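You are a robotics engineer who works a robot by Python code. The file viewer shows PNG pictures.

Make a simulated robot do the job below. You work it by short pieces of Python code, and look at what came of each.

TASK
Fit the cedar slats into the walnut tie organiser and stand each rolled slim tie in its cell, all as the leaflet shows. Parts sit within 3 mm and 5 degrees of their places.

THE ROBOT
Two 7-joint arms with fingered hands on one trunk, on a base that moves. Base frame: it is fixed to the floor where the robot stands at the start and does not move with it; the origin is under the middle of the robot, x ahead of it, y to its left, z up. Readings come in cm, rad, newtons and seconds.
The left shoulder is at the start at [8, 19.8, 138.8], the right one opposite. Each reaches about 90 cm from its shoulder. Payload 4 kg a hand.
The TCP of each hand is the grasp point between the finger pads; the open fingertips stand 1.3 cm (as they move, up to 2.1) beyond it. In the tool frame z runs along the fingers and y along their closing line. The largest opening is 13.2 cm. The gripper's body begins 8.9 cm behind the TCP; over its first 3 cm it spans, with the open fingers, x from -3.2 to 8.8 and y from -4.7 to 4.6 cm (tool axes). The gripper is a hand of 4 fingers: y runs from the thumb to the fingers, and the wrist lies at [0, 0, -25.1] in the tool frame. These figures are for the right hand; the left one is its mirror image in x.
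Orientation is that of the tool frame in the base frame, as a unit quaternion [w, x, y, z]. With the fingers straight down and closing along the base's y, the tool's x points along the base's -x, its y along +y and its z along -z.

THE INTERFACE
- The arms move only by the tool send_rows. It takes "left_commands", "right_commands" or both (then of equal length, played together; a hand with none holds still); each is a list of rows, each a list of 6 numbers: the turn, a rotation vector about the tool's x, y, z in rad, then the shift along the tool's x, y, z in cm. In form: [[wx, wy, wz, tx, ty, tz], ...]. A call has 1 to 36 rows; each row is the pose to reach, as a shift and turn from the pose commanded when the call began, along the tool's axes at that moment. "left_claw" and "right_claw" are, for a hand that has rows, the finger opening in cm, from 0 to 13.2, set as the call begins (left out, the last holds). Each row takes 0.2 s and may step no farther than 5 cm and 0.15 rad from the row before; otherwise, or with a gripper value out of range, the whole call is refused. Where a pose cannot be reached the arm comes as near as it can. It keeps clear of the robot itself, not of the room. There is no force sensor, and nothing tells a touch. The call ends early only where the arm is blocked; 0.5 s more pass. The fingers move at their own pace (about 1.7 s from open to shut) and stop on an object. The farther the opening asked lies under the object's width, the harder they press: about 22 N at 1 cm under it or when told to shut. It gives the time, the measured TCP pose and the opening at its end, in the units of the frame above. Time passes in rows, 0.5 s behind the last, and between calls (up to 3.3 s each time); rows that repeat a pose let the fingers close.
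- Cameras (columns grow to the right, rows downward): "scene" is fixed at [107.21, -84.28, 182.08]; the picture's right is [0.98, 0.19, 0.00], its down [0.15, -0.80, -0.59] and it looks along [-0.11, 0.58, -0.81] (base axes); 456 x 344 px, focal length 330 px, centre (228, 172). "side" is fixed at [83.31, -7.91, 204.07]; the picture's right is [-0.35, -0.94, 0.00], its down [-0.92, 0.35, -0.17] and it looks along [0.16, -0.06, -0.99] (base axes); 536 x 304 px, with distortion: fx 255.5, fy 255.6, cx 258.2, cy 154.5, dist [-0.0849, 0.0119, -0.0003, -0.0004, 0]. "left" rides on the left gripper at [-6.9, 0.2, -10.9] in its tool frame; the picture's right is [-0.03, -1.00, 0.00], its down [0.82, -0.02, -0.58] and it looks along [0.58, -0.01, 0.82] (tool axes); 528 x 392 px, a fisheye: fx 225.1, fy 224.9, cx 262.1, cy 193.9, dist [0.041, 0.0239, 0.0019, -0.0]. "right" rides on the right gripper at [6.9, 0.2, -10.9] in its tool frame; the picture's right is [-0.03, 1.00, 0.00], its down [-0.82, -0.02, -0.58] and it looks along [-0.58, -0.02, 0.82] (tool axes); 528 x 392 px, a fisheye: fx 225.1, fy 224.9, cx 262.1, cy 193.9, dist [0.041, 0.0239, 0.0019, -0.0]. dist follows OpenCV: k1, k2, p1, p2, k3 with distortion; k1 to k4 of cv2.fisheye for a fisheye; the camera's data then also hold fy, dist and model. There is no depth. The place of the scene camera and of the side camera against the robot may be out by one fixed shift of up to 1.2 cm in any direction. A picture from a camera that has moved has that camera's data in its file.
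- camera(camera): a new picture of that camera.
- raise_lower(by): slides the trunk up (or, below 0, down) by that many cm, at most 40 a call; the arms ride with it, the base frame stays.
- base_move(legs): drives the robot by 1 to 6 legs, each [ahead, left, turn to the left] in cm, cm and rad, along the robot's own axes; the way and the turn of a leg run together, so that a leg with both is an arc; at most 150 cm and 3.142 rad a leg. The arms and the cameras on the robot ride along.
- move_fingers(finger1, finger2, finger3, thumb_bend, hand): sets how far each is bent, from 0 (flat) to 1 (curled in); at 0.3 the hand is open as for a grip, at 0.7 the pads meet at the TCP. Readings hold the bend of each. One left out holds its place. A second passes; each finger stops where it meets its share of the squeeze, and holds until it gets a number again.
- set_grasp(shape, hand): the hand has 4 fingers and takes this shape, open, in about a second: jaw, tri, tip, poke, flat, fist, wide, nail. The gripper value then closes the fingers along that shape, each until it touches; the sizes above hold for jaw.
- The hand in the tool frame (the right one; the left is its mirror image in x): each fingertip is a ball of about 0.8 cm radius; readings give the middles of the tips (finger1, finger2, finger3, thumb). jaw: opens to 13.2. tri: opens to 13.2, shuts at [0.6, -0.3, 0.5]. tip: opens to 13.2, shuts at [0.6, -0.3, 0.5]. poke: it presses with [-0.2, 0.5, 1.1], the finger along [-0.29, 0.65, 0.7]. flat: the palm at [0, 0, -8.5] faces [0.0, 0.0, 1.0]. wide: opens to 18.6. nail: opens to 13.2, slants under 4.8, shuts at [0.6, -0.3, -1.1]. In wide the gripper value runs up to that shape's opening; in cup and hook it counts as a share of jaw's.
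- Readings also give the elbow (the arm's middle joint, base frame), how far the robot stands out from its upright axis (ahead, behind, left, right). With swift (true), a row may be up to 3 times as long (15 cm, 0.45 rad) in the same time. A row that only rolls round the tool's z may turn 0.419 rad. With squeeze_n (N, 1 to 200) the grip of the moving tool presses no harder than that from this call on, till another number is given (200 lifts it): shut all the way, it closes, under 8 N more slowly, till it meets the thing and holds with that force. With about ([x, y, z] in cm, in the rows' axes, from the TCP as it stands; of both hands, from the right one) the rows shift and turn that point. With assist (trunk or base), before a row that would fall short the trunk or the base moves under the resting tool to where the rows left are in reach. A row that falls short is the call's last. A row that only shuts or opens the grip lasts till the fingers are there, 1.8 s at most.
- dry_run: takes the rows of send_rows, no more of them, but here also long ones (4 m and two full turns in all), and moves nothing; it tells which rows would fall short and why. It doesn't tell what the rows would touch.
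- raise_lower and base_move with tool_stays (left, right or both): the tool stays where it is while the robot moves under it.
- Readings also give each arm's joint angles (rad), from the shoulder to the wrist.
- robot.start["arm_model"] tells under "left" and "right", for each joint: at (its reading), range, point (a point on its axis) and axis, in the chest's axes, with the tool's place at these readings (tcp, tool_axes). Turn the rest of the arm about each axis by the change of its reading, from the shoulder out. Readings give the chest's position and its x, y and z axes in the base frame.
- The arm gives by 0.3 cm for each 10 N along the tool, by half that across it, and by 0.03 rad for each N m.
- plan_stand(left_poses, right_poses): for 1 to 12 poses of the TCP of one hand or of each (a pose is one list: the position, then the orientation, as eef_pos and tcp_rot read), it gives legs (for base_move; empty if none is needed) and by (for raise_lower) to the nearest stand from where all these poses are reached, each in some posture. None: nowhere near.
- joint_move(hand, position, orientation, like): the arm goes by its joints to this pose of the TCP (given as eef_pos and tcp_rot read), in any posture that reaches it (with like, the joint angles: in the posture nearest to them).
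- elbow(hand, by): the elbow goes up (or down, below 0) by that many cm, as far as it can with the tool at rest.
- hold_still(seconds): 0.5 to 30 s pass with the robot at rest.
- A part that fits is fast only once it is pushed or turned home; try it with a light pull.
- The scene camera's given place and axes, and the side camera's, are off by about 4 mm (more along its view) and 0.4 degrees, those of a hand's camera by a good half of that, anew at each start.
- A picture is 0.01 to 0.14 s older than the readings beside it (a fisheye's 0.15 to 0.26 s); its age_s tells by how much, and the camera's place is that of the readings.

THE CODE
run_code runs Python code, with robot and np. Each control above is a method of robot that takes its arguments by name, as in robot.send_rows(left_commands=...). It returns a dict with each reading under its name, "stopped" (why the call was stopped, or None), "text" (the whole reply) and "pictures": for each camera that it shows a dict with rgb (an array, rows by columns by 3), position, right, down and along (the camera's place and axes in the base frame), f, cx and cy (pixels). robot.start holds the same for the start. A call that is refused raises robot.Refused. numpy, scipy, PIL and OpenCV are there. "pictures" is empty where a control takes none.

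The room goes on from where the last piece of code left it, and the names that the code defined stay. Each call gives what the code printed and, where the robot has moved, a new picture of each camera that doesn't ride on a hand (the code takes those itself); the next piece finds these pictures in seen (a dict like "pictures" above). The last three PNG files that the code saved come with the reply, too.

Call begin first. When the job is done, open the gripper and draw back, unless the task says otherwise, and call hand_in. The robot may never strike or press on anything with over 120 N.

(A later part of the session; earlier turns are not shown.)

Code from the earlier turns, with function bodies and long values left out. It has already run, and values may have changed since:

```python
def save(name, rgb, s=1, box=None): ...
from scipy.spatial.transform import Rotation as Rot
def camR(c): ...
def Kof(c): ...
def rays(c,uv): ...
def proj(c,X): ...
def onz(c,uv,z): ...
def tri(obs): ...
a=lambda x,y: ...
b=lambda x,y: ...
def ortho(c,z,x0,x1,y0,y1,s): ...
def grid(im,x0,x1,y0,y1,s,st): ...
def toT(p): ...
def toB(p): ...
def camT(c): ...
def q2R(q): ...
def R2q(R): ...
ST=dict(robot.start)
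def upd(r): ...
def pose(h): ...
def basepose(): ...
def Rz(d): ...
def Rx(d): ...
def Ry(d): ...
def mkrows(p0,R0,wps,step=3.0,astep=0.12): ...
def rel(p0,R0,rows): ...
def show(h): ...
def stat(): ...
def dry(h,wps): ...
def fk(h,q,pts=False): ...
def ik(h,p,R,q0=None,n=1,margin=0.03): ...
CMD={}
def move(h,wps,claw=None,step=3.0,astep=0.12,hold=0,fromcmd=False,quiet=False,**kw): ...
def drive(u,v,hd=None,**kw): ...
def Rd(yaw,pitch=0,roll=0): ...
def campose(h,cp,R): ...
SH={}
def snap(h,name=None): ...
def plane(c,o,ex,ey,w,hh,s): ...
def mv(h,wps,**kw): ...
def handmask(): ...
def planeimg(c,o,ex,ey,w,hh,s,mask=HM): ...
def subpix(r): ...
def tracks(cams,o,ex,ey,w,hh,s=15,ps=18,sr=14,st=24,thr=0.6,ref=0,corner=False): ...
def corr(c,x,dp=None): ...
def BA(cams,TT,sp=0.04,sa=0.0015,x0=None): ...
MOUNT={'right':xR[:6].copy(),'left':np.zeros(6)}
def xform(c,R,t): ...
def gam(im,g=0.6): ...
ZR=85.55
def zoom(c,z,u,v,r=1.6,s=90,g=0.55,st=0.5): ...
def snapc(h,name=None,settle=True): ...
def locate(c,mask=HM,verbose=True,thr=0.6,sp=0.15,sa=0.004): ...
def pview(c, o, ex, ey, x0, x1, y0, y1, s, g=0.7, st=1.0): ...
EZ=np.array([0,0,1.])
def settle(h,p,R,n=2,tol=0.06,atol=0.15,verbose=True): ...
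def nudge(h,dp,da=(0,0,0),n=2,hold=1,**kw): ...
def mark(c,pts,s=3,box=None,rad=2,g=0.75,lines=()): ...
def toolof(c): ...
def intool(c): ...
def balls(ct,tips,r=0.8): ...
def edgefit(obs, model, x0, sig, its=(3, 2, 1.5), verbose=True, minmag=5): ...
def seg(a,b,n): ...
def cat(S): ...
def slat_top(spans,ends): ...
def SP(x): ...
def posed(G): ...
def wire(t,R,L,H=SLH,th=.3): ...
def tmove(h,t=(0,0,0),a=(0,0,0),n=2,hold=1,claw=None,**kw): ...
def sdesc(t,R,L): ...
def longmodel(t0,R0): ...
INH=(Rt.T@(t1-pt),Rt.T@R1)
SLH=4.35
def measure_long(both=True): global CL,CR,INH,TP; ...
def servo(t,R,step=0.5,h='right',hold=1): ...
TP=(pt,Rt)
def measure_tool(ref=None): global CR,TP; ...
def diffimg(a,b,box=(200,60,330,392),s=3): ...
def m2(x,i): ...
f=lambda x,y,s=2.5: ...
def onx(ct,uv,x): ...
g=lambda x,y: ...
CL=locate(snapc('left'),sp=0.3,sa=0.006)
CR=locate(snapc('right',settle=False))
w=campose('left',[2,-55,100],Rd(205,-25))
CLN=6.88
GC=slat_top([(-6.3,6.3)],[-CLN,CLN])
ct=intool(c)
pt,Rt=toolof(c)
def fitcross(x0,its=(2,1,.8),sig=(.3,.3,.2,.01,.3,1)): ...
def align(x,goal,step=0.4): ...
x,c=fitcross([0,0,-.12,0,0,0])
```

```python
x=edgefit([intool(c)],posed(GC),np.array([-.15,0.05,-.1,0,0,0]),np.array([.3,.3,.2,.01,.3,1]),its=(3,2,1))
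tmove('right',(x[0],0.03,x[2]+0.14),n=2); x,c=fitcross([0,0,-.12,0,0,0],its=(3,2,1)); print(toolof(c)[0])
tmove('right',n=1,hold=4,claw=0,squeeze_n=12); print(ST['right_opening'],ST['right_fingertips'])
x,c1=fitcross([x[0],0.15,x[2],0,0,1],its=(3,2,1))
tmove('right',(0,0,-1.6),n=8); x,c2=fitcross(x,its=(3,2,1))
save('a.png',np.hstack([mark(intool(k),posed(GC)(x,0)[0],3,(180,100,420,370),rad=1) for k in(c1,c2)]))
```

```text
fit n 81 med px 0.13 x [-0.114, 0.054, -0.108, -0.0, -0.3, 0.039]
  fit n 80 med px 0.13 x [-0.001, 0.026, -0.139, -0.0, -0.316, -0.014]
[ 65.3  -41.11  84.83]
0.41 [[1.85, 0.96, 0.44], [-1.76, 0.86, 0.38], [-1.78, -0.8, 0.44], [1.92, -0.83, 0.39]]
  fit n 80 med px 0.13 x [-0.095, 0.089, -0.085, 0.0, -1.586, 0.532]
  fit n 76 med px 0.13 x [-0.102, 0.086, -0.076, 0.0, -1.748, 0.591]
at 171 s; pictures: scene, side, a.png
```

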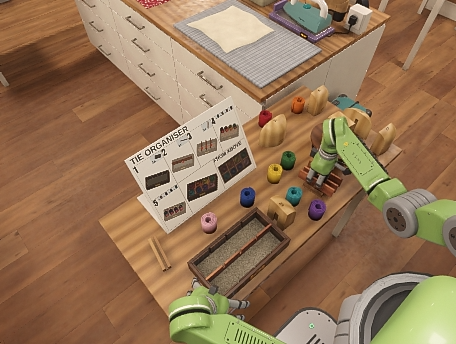

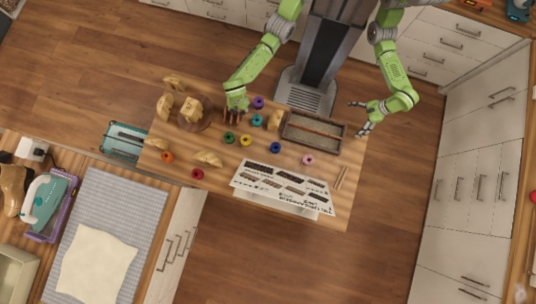

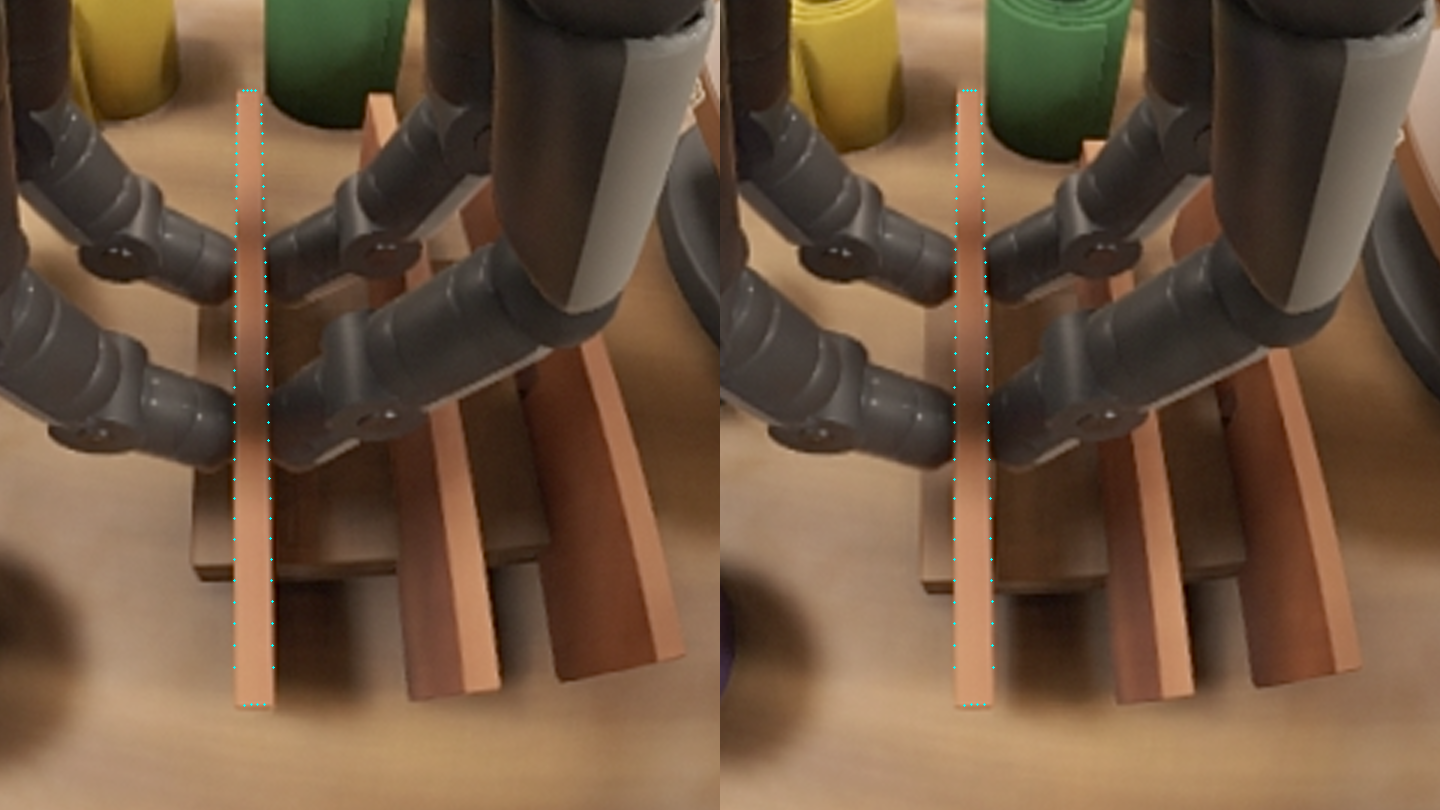

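```python
GU=[20.49,27.25,34.03]; GV=-42.14
def carry_cross(u,x):
    global INH
    p,R=CMD['right'] if 'right' in CMD else pose('right')
    mv('right',[(np.r_[p[:2],100.5],R),(np.array([u,GV,100.5]),Rd(90)),(np.array([u,GV,91.5]),Rd(90))],fromcmd=True,step=2,astep=.08)
    INH=SP(x)
def crossmodel(t0,R0):
    def m(x,i):
        t=t0+x[:3]; R=Rot.from_rotvec(np.radians(x[3:6])).as_matrix()@R0; H=x[6]; L=x[7]
        if i==0:
            S=[seg([-6.3,y,0],[6.3,y,0],36) for y in(-.3,.3)]+[seg([-L,-.15,0],[-L,.15,0],4),seg([L,-.15,0],[L,.15,0],4)]
        else:
            S=[seg([-6.2,.3,H],[-.9,.3,H],16),seg([.9,.3,H],[6.2,.3,H],16),seg([L,.3,.4],[L,.3,H-.5],12),seg([L,-.3,.4],[L,-.3,H-.5],12),seg([-L,.3,.5],[-L,.3,H-.5],12),
               seg([4,.3,0],[6.5,.3,0],8),seg([4,-.3,0],[6.5,-.3,0],8),seg([.35,.3,2.4],[.35,.3,3.8],5),seg([-.35,.3,2.4],[-.35,.3,3.8],5)]
        g=cat(S); return g[0]@R.T+t,g[1]@R.T
    return m
def cdesc(t,R):
    e=Rot.from_matrix(R@Rd(90).T).as_euler('ZYX',degrees=True)
    print('slat top mid',t,'yaw,roll,pitch',e,'| bottom near',t+R@[CLN,0,SLH],'far',t+R@[-CLN,0,SLH])
def measure_cross(its=(1.5,.8,.8),sig=(.1,.1,.1,1,1,1,.01,.01)):
    global INH,CR,CL,TP
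    CR=locate(snapc('right')); pt,Rt=toolof(CR); t0,R0=pt+Rt@INH[0],Rt@INH[1]; TP=(pt,Rt)
    CL=locate(snapc('left',settle=False),sp=0.15,sa=0.003)
    m=crossmodel(t0,R0); y=edgefit([CR,CL],m,np.r_[np.zeros(6),SLH,CLN],np.array(sig),its=its)
    t1=t0+y[:3]; R1=Rot.from_rotvec(np.radians(y[3:6])).as_matrix()@R0; cdesc(t1,R1); INH=(Rt.T@(t1-pt),Rt.T@R1)
    print('in tool',INH[0],np.degrees(Rot.from_matrix(INH[1]).as_rotvec()))
    return t1,R1,m,y
# left camera mount from its felt fixes
c_=SH['L1']; l_=locate(c_,sp=0.3,sa=0.006); c0_=SH['L0']; l0_=locate(c0_,sp=0.3,sa=0.006)
MOUNT['left']=np.mean([np.r_[camR(k).T@l['dp'][:3],camR(k).T@l['dp'][3:]] for k,l in((c_,l_),(c0_,l0_))],0); print(MOUNT['left'])
SLH=4.31
carry_cross(GU[2],x)
t1,R1,m,y=measure_cross(its=(3,2,1,.8),sig=(.2,.2,.2,2,3,1,.03,.03))
def showfit():
    u,v=proj(CL,t1+R1@[0,0,2])[0]; u,v=527-u,391-v
    save('a.png',mark(CL,m(y,1)[0],8,(max(u-80,0),max(v-55,0),u+80,v+55),rad=1)); save('b.png',mark(CR,m(y,0)[0],3,(130,80,400,392),rad=1))
showfit(); save('c.png',mark(CL,[],2))
```

```text
located n 148 med px 0.07 rot [ 0.38 -0.08  0.63] shift [-0.21 -0.26 -0.08] felt shift [-0.3   0.18]
located n 161 med px 0.08 rot [0.5  0.08 0.39] shift [-0.23 -0.18  0.1 ] felt shift [-0.15  0.34]
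[-0.    0.01 -0.   -0.02 -0.21 -0.25]
right at [ 34.22 -42.19  91.38] err [ 0.19 -0.05 -0.12] aerr [ 0.15 -0.07  0.25] open 0.39
located n 78 med px 0.05 rot [ 0.2  -0.    0.05] shift [-0.05 -0.08 -0.01] felt shift [-0.05 -0.02]
located n 37 med px 0.08 rot [ 0.02  0.17 -0.07] shift [-0.11 -0.03  0.11] felt shift [-0.11 -0.04]
  fit n 150 med px 0.13 x [0.014, -0.01, 0.096, -1.589, 0.934, 0.256, 4.308, 6.905]
slat top mid [ 34.01 -42.27  91.57] yaw,roll,pitch [-0.08  1.1   0.44] | bottom near [ 33.91 -49.12  87.2 ] far [ 33.93 -35.36  87.31]
in tool [-0.09  0.07 -0.17] [-0.94 -0.16  0.36]
at 177 s; pictures: scene, side, a.png, b.png, c.png
```

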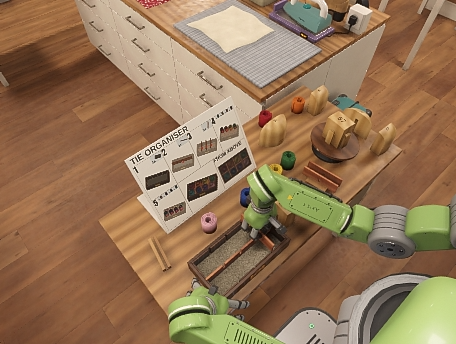

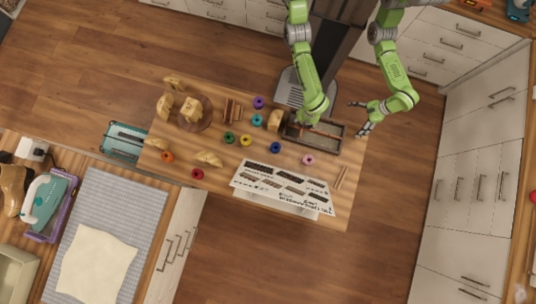

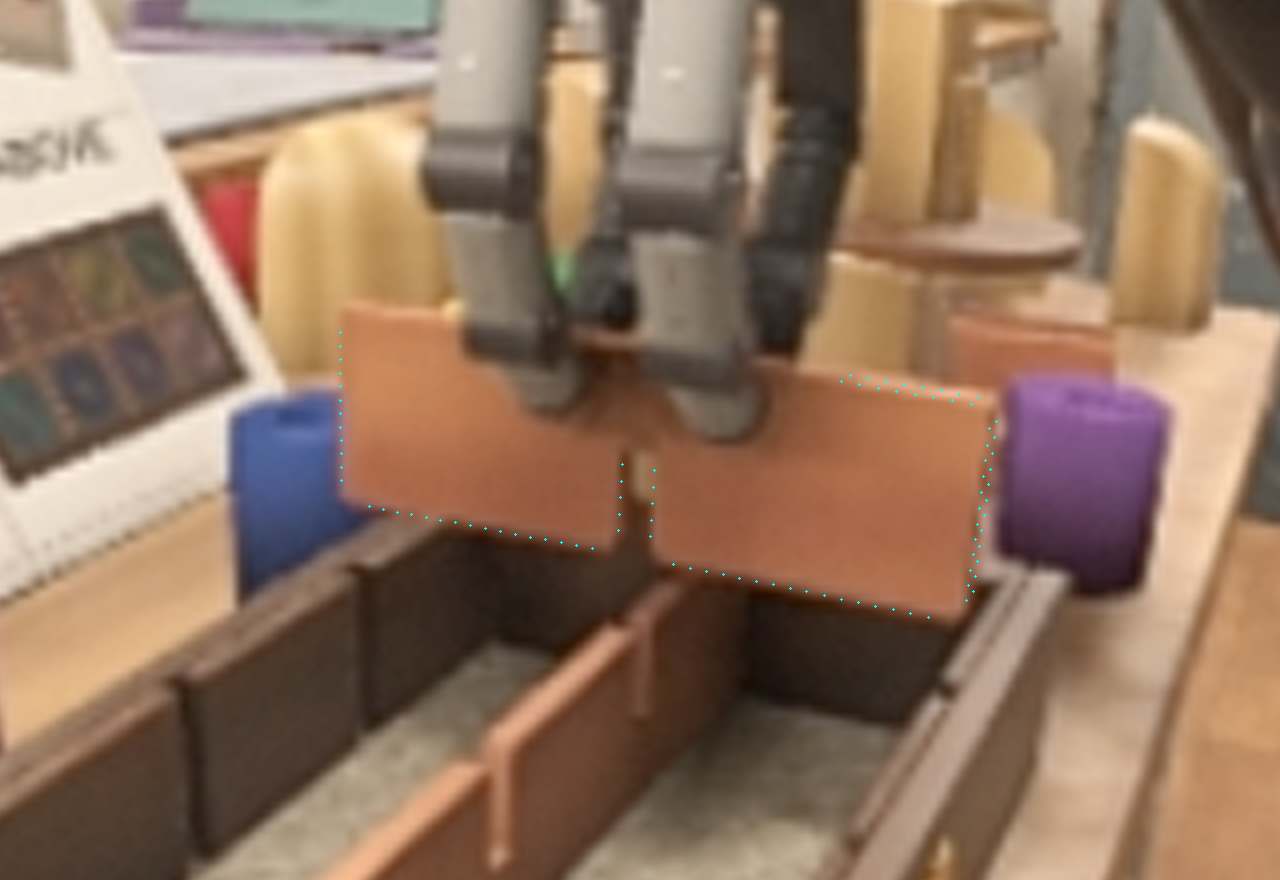

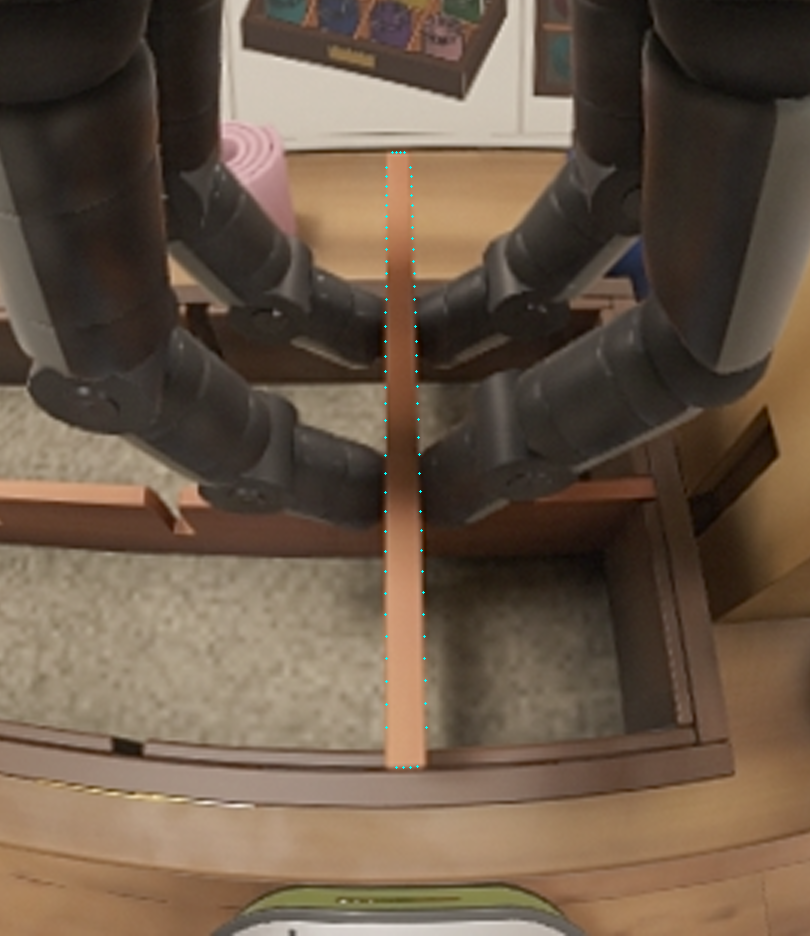

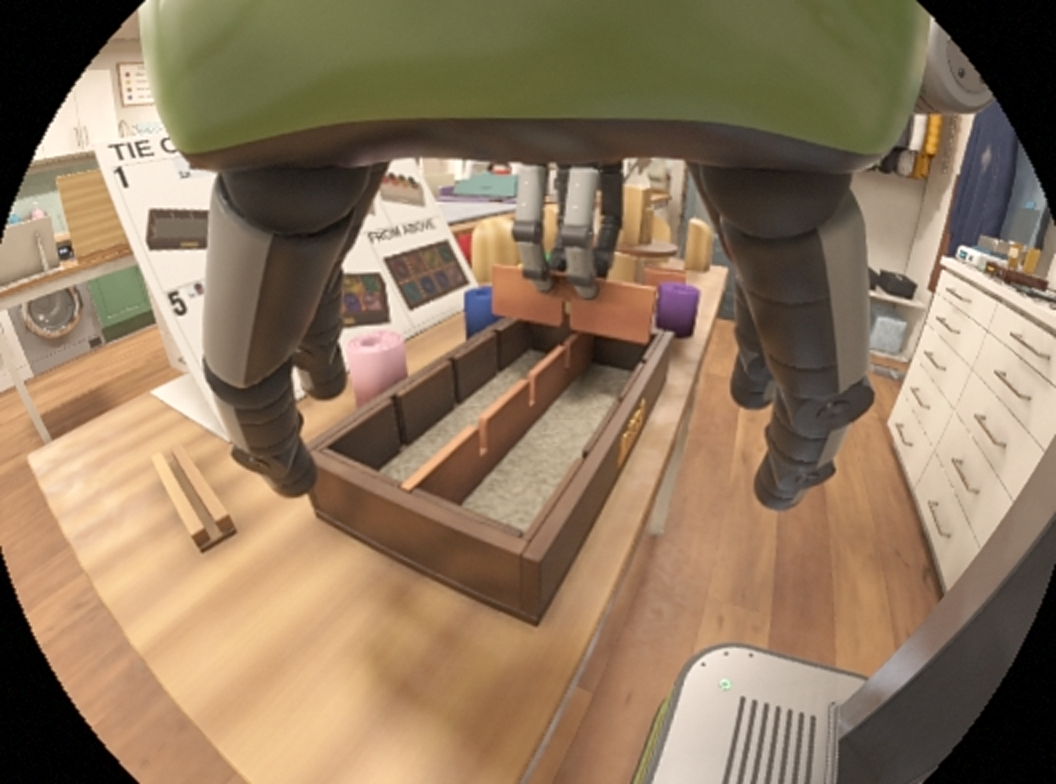

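```python
show('left')
for cp,yaw,pit in(([14,-60,100],222,-20),([16,-58,101],220,-12),([12,-57,100],215,-20)):
    w=campose('left',cp,Rd(yaw,pit)); print(w[0]); dry('left',[w])
```

```text
left p [ 11.68 -50.1   93.17] ypr [-155.21   25.17    0.28] open 13.16 q [ 0.45 -0.61  0.67  1.72  2.8   2.22 -0.7 ] t 177.1
[ 21.46 -53.02  92.12]
every row is in reach
left fingertips at the last pose, as now bent (base frame): [[116.6, -57.0, 90.9], [116.3, -53.7, 92.2], [101.5, -54.8, 92.2], [101.8, -58.2, 91.1]]
[ 22.78 -52.05  91.77]
every row is in reach
left fingertips at the last pose, as now bent (base frame): [[116.6, -55.8, 90.8], [116.4, -52.3, 91.6], [101.6, -52.9, 91.6], [101.8, -56.5, 91.0]]
[ 20.25 -50.98  92.12]
every row is in reach
left fingertips at the last pose, as now bent (base frame): [[114.0, -57.7, 90.9], [114.2, -54.3, 92.2], [99.4, -53.6, 92.2], [99.2, -57.0, 91.1]]
at 177 s; pictures: scene, side
```

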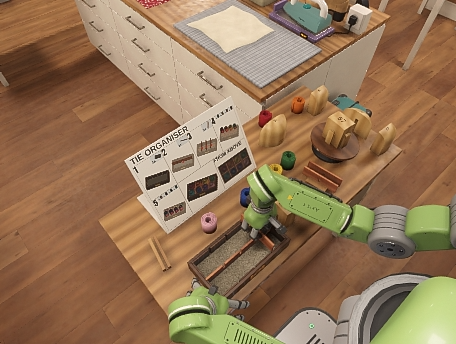

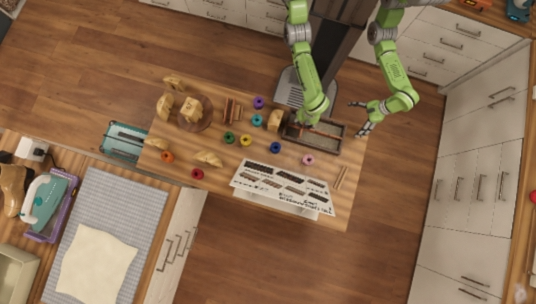

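```python
mv('left',campose('left',[14,-60,100],Rd(222,-20)),step=2); CLN=6.89
t1,R1,m,y=measure_cross(its=(2,1,.8),sig=(.1,.1,.1,1,2,1,.02,.02))
CT=np.array([GU[2],GV,0])
servo(CT+EZ*(ZR+SLH+0.6),Rd(90)); t1,R1,m,y=measure_cross()
servo(CT+EZ*(ZR+SLH+0.25),Rd(90)); t1,R1,m,y=measure_cross(); showfit()
```

```text
left at [ 21.5  -52.85  91.99] err [ 0.04  0.17 -0.13] aerr [-0.05 -0.11  0.04] open 13.16
located n 73 med px 0.05 rot [ 0.15 -0.01  0.03] shift [ 0.07 -0.06  0.05] felt shift [0.05 0.  ]
located n 19 med px 0.08 rot [ 0.03  0.07 -0.01] shift [-0.04 -0.03  0.15] felt shift [0.02 0.1 ]
  fit n 166 med px 0.09 x [-0.008, 0.007, 0.057, -0.317, -1.157, 0.399, 4.396, 6.913]
slat top mid [ 34.05 -42.25  91.29] yaw,roll,pitch [ 0.34 -0.02  0.05] | bottom near [ 34.1  -49.14  86.98] far [ 34.01 -35.35  86.99]
in tool [-0.1   0.08 -0.23] [ 0.22  0.17 -0.04]
servo [-0.1   0.02  0.83] [-0.02  0.05  0.34]
located n 75 med px 0.05 rot [ 0.16 -0.02 -0.03] shift [-0.06 -0.15 -0.06] felt shift [-0.03 -0.1 ]
located n 19 med px 0.06 rot [ 0.03  0.06 -0.03] shift [-0.05 -0.02  0.17] felt shift [0.04 0.13]
  fit n 163 med px 0.16 x [0.007, -0.027, 0.001, 0.103, 0.349, -0.113, 4.393, 6.913]
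slat top mid [ 34.11 -42.12  90.84] yaw,roll,pitch [-0.3   0.29  0.07] | bottom near [ 34.05 -49.    86.52] far [ 34.13 -35.22  86.54]
in tool [-0.07  0.07 -0.23] [-0.13  0.07  0.07]
servo [0.02 0.08 0.73] [ 0.29  0.07 -0.3 ]
located n 76 med px 0.06 rot [0.17 0.1  0.04] shift [-0.    0.02  0.07] felt shift [-0.08  0.09]
located n 17 med px 0.06 rot [ 0.03  0.04 -0.03] shift [-0.06 -0.02  0.18] felt shift [0.03 0.14]
  fit n 170 med px 0.17 x [-0.002, 0.009, 0.025, -0.028, -0.061, 0.068, 4.387, 6.899]
slat top mid [ 34.04 -42.25  90.12] yaw,roll,pitch [ 0.28 -0.15 -0.3 ] | bottom near [ 34.08 -49.16  85.85] far [ 34.01 -35.38  85.77]
in tool [-0.08  0.07 -0.26] [-0.07  0.09  0.  ]
at 184 s; pictures: scene, side, a.png, b.png
```

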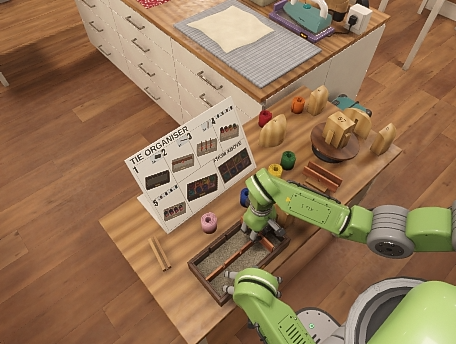

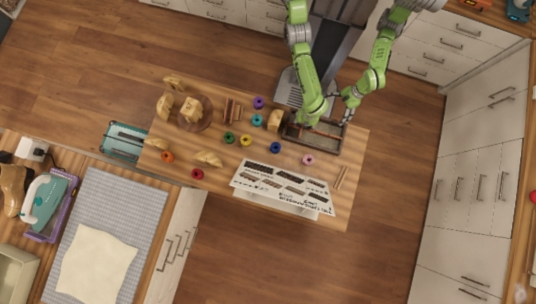

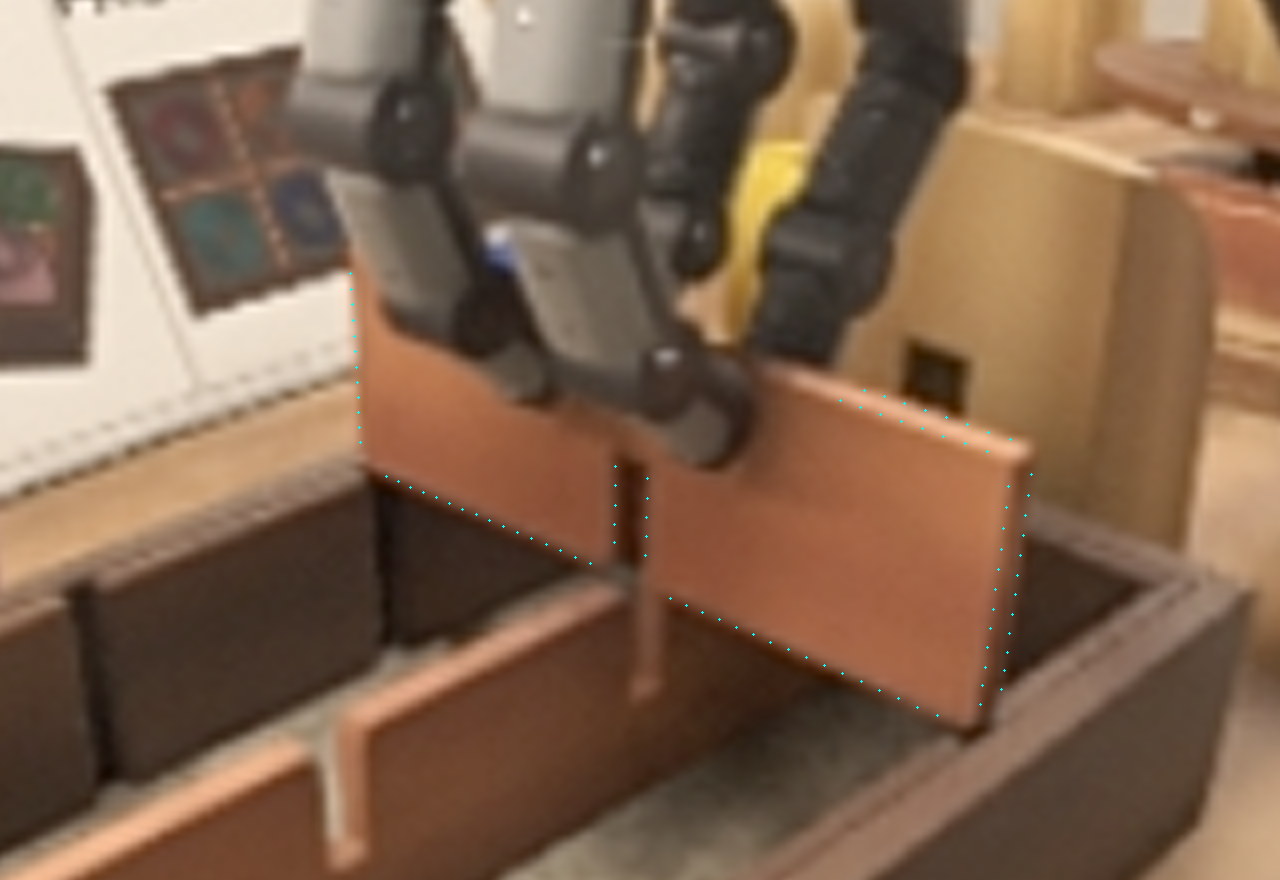

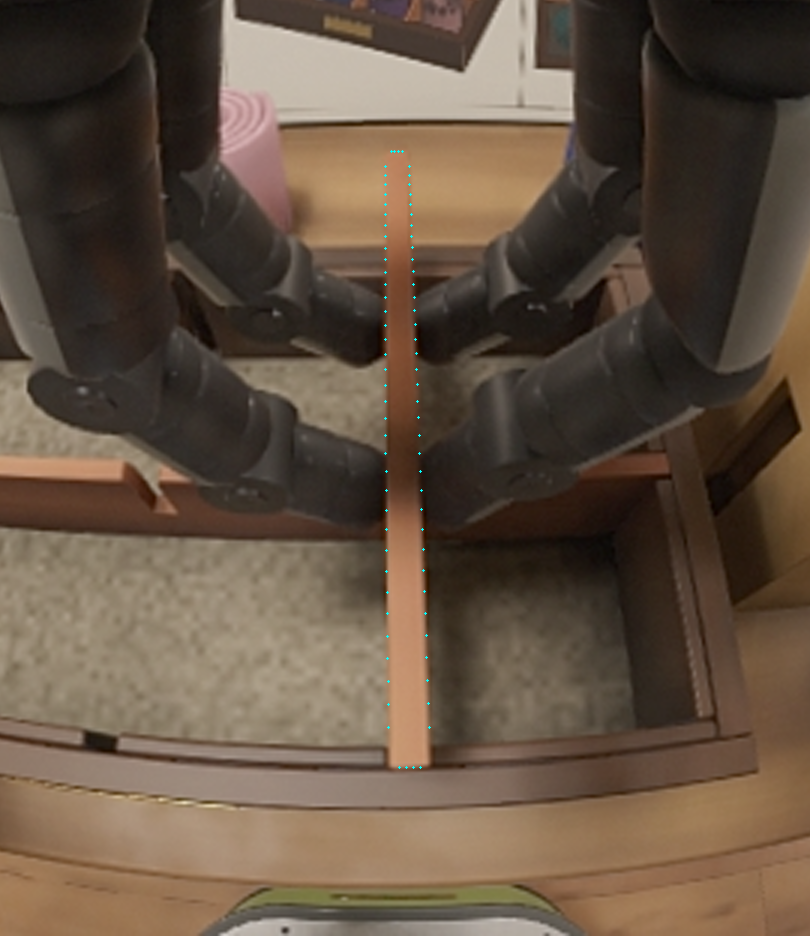

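```python
def servo2(t,R,gain=0.7,again=0.5,step=0.15):
    pt,Rt=TP; t1,R1=pt+Rt@INH[0],Rt@INH[1]; t=np.asarray(t,float)
    tg=t1+(t-t1)*[gain,gain,1]; Rg=Rot.from_rotvec(again*Rot.from_matrix(R@R1.T).as_rotvec()).as_matrix()@R1
    return servo(tg,Rg,step=step)
def measure_c():
    global CR,TP
    CR=locate(snapc('right')); TP=toolof(CR); pt,Rt=TP; t1,R1=pt+Rt@INH[0],Rt@INH[1]; cdesc(t1,R1)
    xx=edgefit([intool(CR)],posed(GC),np.r_[INH[0],np.degrees(Rot.from_matrix(INH[1]).as_rotvec())],np.array([.1,.1,.1,.01,.3,1]),its=(2,1))
    return t1,R1
REF=CR
servo2(CT+EZ*(ZR+SLH+0.12),Rd(90)); t1,R1=measure_c()
servo2(CT+EZ*(ZR+SLH-0.6),Rd(90)); t1,R1=measure_c()
CL=locate(snapc('left',settle=False),sp=0.15,sa=0.003); m=crossmodel(t1,R1); y=np.r_[np.zeros(6),4.38,CLN]; showfit()
```

```text
servo [-0.08  0.    0.14] [-0.08 -0.15  0.14]
located n 78 med px 0.07 rot [0.17 0.1  0.02] shift [-0.09  0.03  0.01] felt shift [-0.15  0.09]
slat top mid [ 34.04 -42.09  89.91] yaw,roll,pitch [ 0.26 -0.17 -0.27] | bottom near [ 34.08 -49.    85.63] far [ 34.02 -35.22  85.57]
  fit n 81 med px 0.18 x [-0.033, 0.07, -0.17, -0.072, -1.03, 0.104]
servo [0.03 0.01 0.65] [-0.09 -0.14  0.13]
located n 80 med px 0.07 rot [ 0.21  0.09 -0.07] shift [ 0.03  0.02 -0.09] felt shift [0.03 0.09]
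slat top mid [ 34.03 -42.12  89.25] yaw,roll,pitch [-0.21  0.18  0.06] | bottom near [ 33.99 -49.    84.93] far [ 34.04 -35.22  84.95]
  fit n 82 med px 0.15 x [-0.036, 0.083, -0.114, -0.072, -1.466, -0.264]
located n 17 med px 0.07 rot [ 0.03  0.04 -0.04] shift [-0.08 -0.02  0.16] felt shift [0.01 0.12]
at 187 s; pictures: scene, side, a.png, b.png
```

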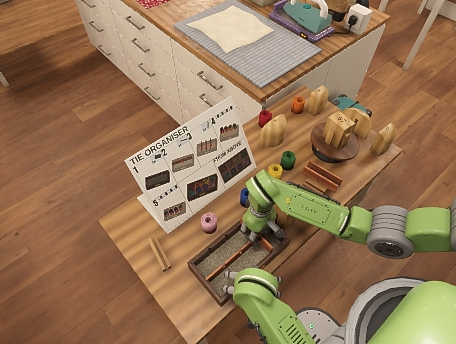

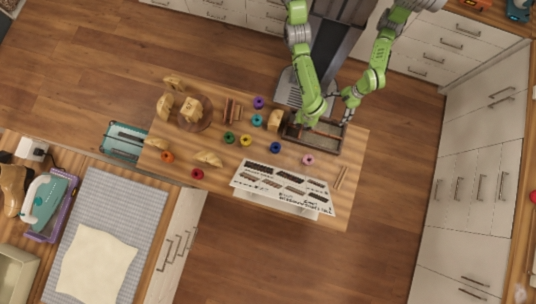

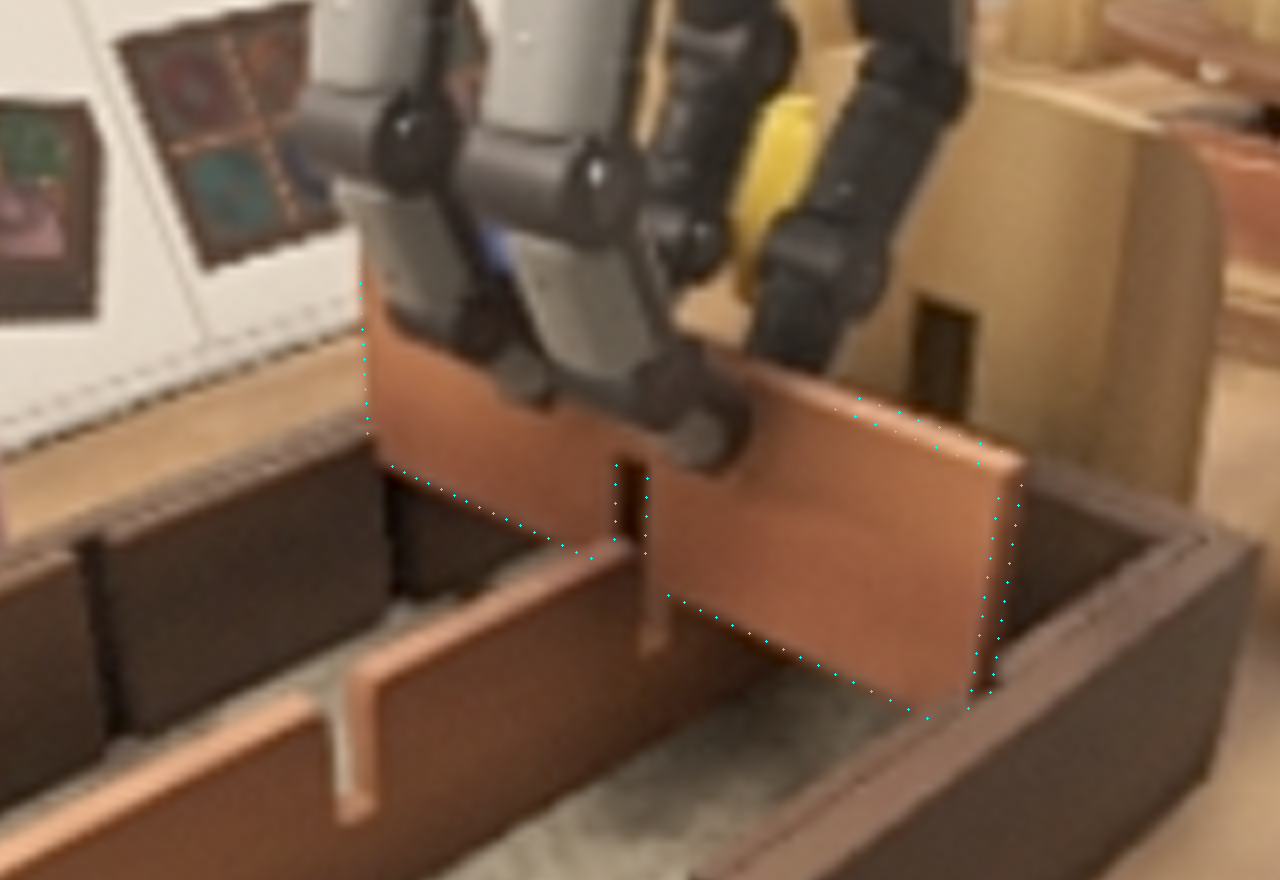

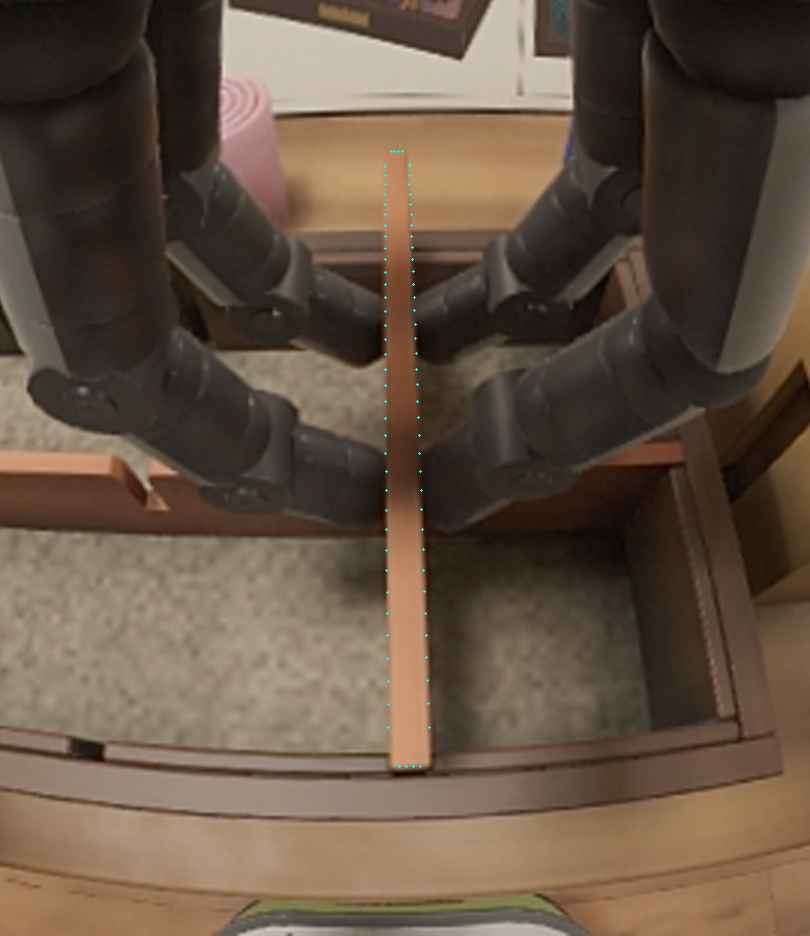

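```python
for z in (88.2,87.2,86.3,85.62):
    servo2(CT+EZ*z,Rd(90),step=0.2); t1,R1=measure_c()
CL=locate(snapc('left',settle=False),sp=0.15,sa=0.003); m=crossmodel(t1,R1); showfit()
```

```text
servo [ 0.02 -0.    1.05] [ 0.09  0.03 -0.1 ]
located n 73 med px 0.06 rot [ 0.16  0.04 -0.09] shift [-0.02 -0.1   0.16] felt shift [-0.11 -0.  ]
slat top mid [ 34.   -42.13  88.3 ] yaw,roll,pitch [-0.19  0.16 -0.07] | bottom near [ 33.96 -49.03  84.  ] far [ 34.01 -35.25  83.99]
  fit n 79 med px 0.12 x [-0.081, 0.096, -0.164, -0.072, -0.245, -0.253]
servo [ 0.01 -0.03  1.1 ] [ 0.08 -0.03 -0.1 ]
located n 70 med px 0.06 rot [ 0.07 -0.06 -0.03] shift [-0.07  0.03 -0.03] felt shift [-0.03  0.06]
slat top mid [ 34.01 -42.1   87.19] yaw,roll,pitch [-0.16 -0.26  0.26] | bottom near [ 34.01 -48.97  82.85] far [ 34.05 -35.19  82.91]
  fit n 78 med px 0.11 x [-0.077, 0.094, -0.194, -0.072, -0.063, -0.238]
servo [ 0.04 -0.01  0.89] [-0.13  0.13 -0.08]
located n 65 med px 0.08 rot [ 0.12  0.03 -0.05] shift [ 0.02  0.03 -0.13] felt shift [0.07 0.05]
slat top mid [ 34.01 -42.23  86.33] yaw,roll,pitch [ 0.13 -0.13  0.02] | bottom near [ 34.04 -49.12  82.02] far [ 34.01 -35.34  82.02]
  fit n 81 med px 0.12 x [-0.085, 0.096, -0.186, -0.072, -0.167, 0.019]
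servo [-0.06 -0.01  0.71] [-0.07  0.01  0.07]
located n 60 med px 0.10 rot [ 0.18 -0.04 -0.04] shift [-0.07 -0.07  0.  ] felt shift [-0.06 -0.01]
slat top mid [ 34.01 -42.1   85.59] yaw,roll,pitch [ 0.15 -0.06 -0.05] | bottom near [ 34.04 -49.    81.29] far [ 34.   -35.22  81.28]
  fit n 81 med px 0.11 x [-0.071, 0.094, -0.22, -0.072, -0.056, 0.039]
located n 15 med px 0.06 rot [0.03 0.02 0.02] shift [-0.05 -0.03  0.16] felt shift [0.02 0.13]
at 194 s; pictures: scene, side, a.png, b.png
```

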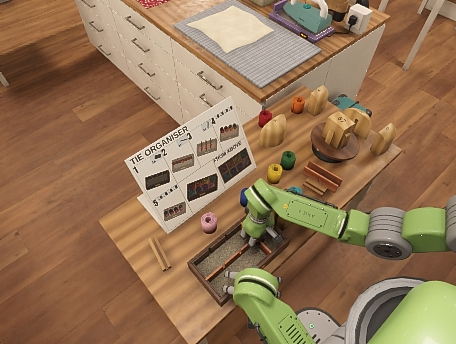

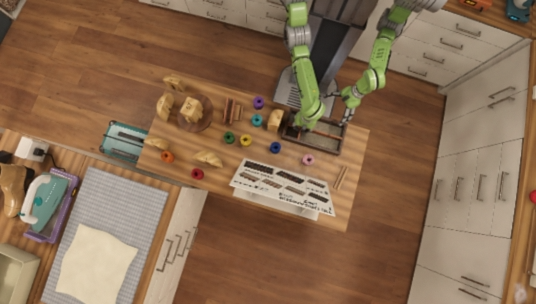

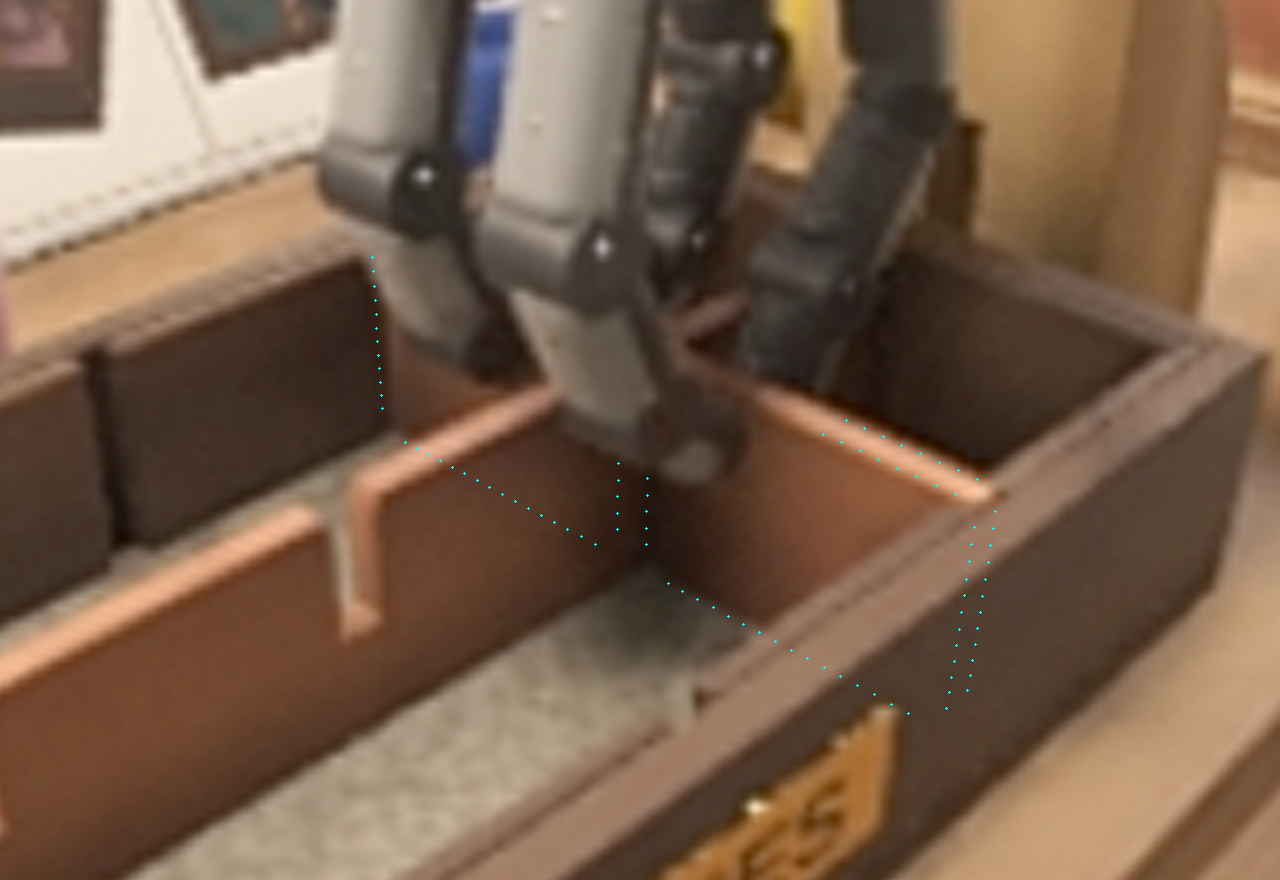

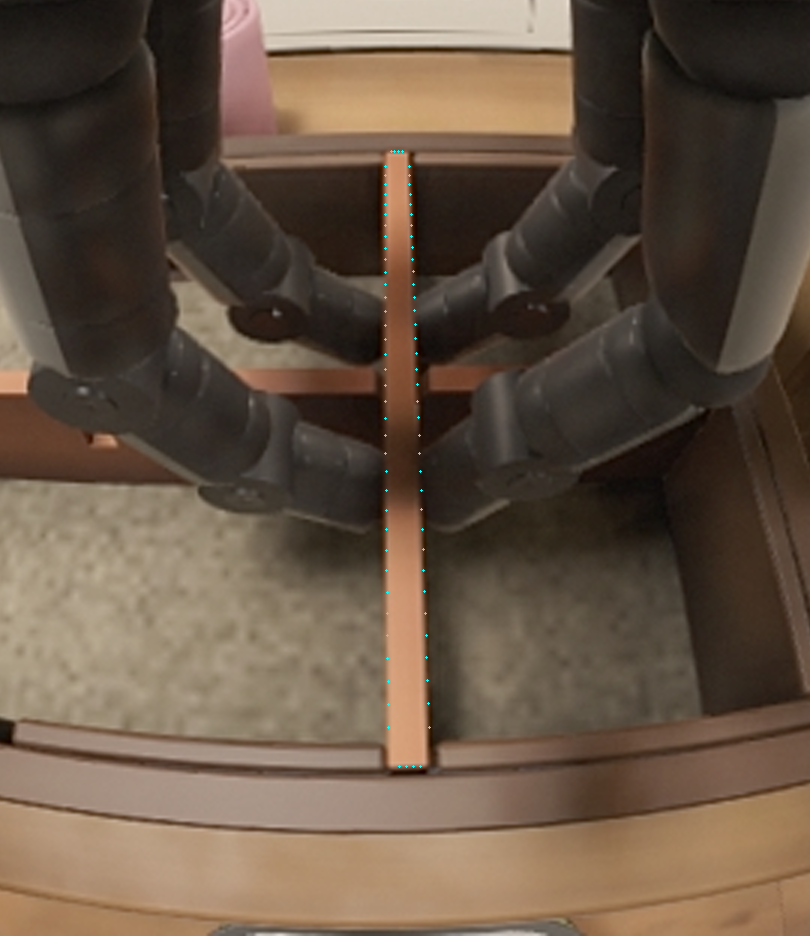

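```python
def release_cross():
    tmove('right',(0,0,0.1),n=1); tmove('right',n=1,hold=3,claw=2.0); tmove('right',(0,0,-4),n=6)
    c=locate(snapc('right')); pt,Rt=toolof(c)
    xx=edgefit([intool(c)],posed(GC),np.r_[Rt.T@(CT+EZ*ZR-pt),np.degrees(Rot.from_matrix(Rt.T@Rd(90)).as_rotvec())],np.array([.1,.1,.2,.01,.3,1]),its=(1.5,1)); cdesc(pt+Rt@xx[:3],Rt@SP(xx)[1]); CMD['right']=(pt,Rt)
    return c
def goto_cross(pos,yaw,op=1.1):
    p,R=CMD['right']
    mv('right',[(np.r_[p[:2],99],R),(np.r_[pos[:2],99],Rd(yaw)),(np.r_[pos[:2],88],Rd(yaw))],claw=op,fromcmd=True)
    c=snapc('right'); pt,Rt=toolof(c); print(ST['right_opening'])
    x=edgefit([intool(c)],posed(GC),np.r_[Rt.T@(np.r_[pos[:2],84.97]-pt),0,0,0],np.array([.3,.3,.1,.01,.3,1]),its=(4,2,1))
    align(x,(0,0.02,1.4)); x,c=fitcross([0,0,1.4,0,0,0],its=(3,2,1))
    return x,c
c0=release_cross()
x,c=goto_cross(np.array([68.68,-40.53]),99.6)
save('a.png',mark(c0,[],2)); save('b.png',mark(intool(c),posed(GC)(x,0)[0],3,(130,100,420,370),rad=1))
```

```text
located n 77 med px 0.07 rot [ 0.27  0.04 -0.01] shift [ 0.01 -0.09 -0.05] felt shift [0.01 0.  ]
  fit n 82 med px 0.12 x [-0.135, 0.068, 3.523, -0.157, 0.107, 0.178]
slat top mid [ 34.   -42.14  85.64] yaw,roll,pitch [-0.01  0.    0.09] | bottom near [ 34.   -49.02  81.32] far [ 34.   -35.24  81.34]
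right at [ 68.74 -40.5   87.87] err [ 0.06  0.03 -0.13] aerr [ 0.01  0.26 -0.28] open 1.04
1.04
  fit n 82 med px 0.14 x [0.011, 0.115, 3.044, -0.0, -0.963, -0.267]
  fit n 76 med px 0.15 x [-0.042, 0.027, 1.36, -0.0, -0.184, 0.201]
at 206 s; pictures: scene, side, a.png, b.png
```

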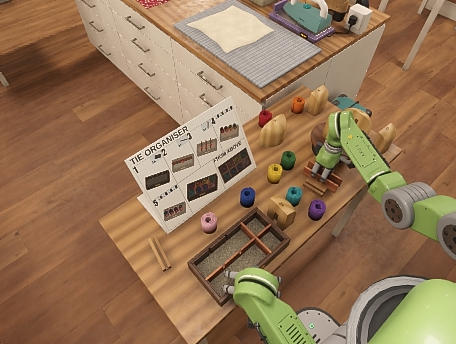

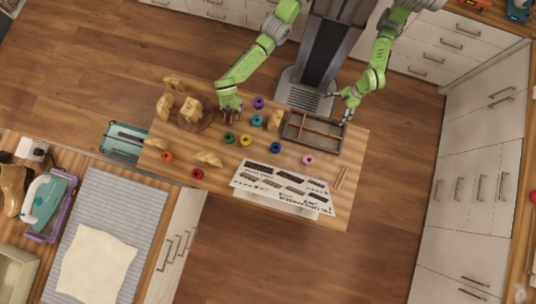

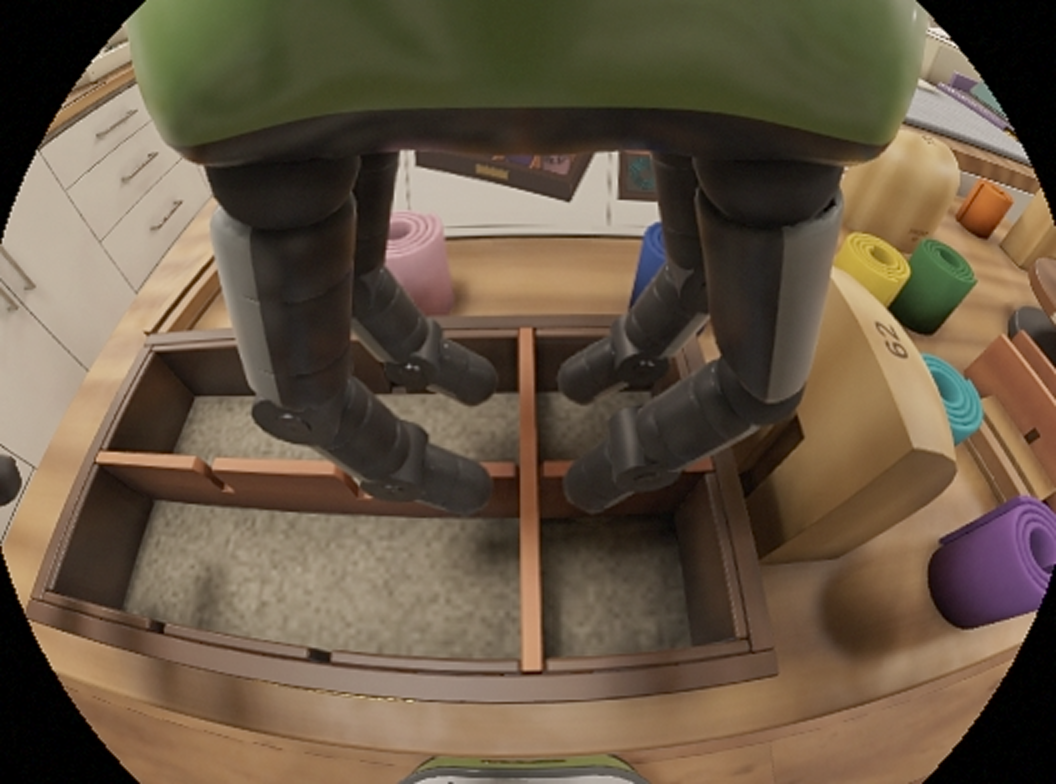

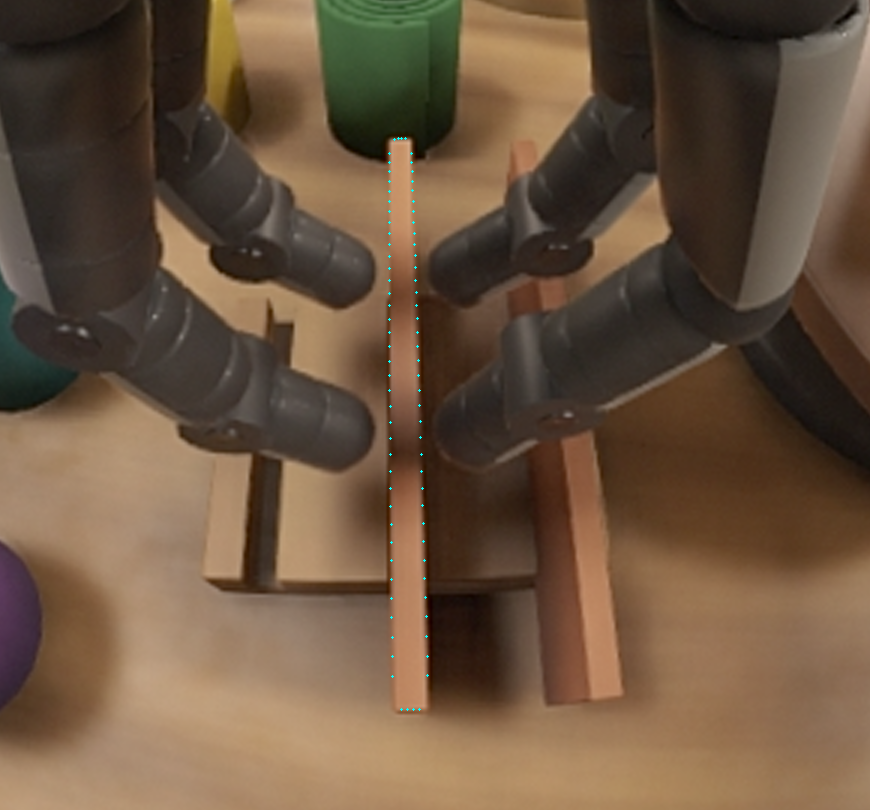

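```python
def grab_cross(x,depth=-0.14):
    align(x,(0,0.0,depth),step=0.25); x,c=fitcross([0,0,depth,0,0,0],its=(4,2,1))
    if abs(x[0])>0.1 or abs(x[2]-depth)>0.08: tmove('right',(x[0]*.7,x[1]*.5,(x[2]-depth)*.8),n=2); x,c=fitcross([0,0,depth,0,0,0],its=(4,2,1))
    tmove('right',n=1,hold=4,claw=0,squeeze_n=12); print(ST['right_opening'],ST['right_fingertips'])
    x,c1=fitcross([x[0],0.1,x[2],0,0,.5],its=(3,2,1))
    tmove('right',(0,0,-1.6),n=8); x,c2=fitcross(x,its=(3,2,1))
    save('a.png',np.hstack([mark(intool(k),posed(GC)(x,0)[0],3,(180,100,420,370),rad=1) for k in(c1,c2)])); return x
mv('left',campose('left',[7.2,-60,100],Rd(222,-20)),step=2)
x=grab_cross(x)
```

```text
left at [ 14.91 -52.85  92.15] err [0.25 0.17 0.03] aerr [-0.02  0.13 -0.01] open 13.16
  fit n 78 med px 0.13 x [0.019, -0.023, -0.06, -0.0, -0.32, 0.13]
  fit n 79 med px 0.12 x [0.008, -0.003, -0.078, -0.0, -0.097, 0.256]
0.34 [[1.76, 0.82, 0.47], [-1.78, 0.8, 0.53], [-1.84, -0.75, 0.42], [1.88, -0.76, 0.45]]
  fit n 80 med px 0.12 x [0.001, 0.068, -0.035, -0.0, -1.296, 0.318]
  fit n 80 med px 0.12 x [-0.001, 0.065, -0.02, 0.0, -1.434, 0.339]
at 216 s; pictures: scene, side, a.png
```

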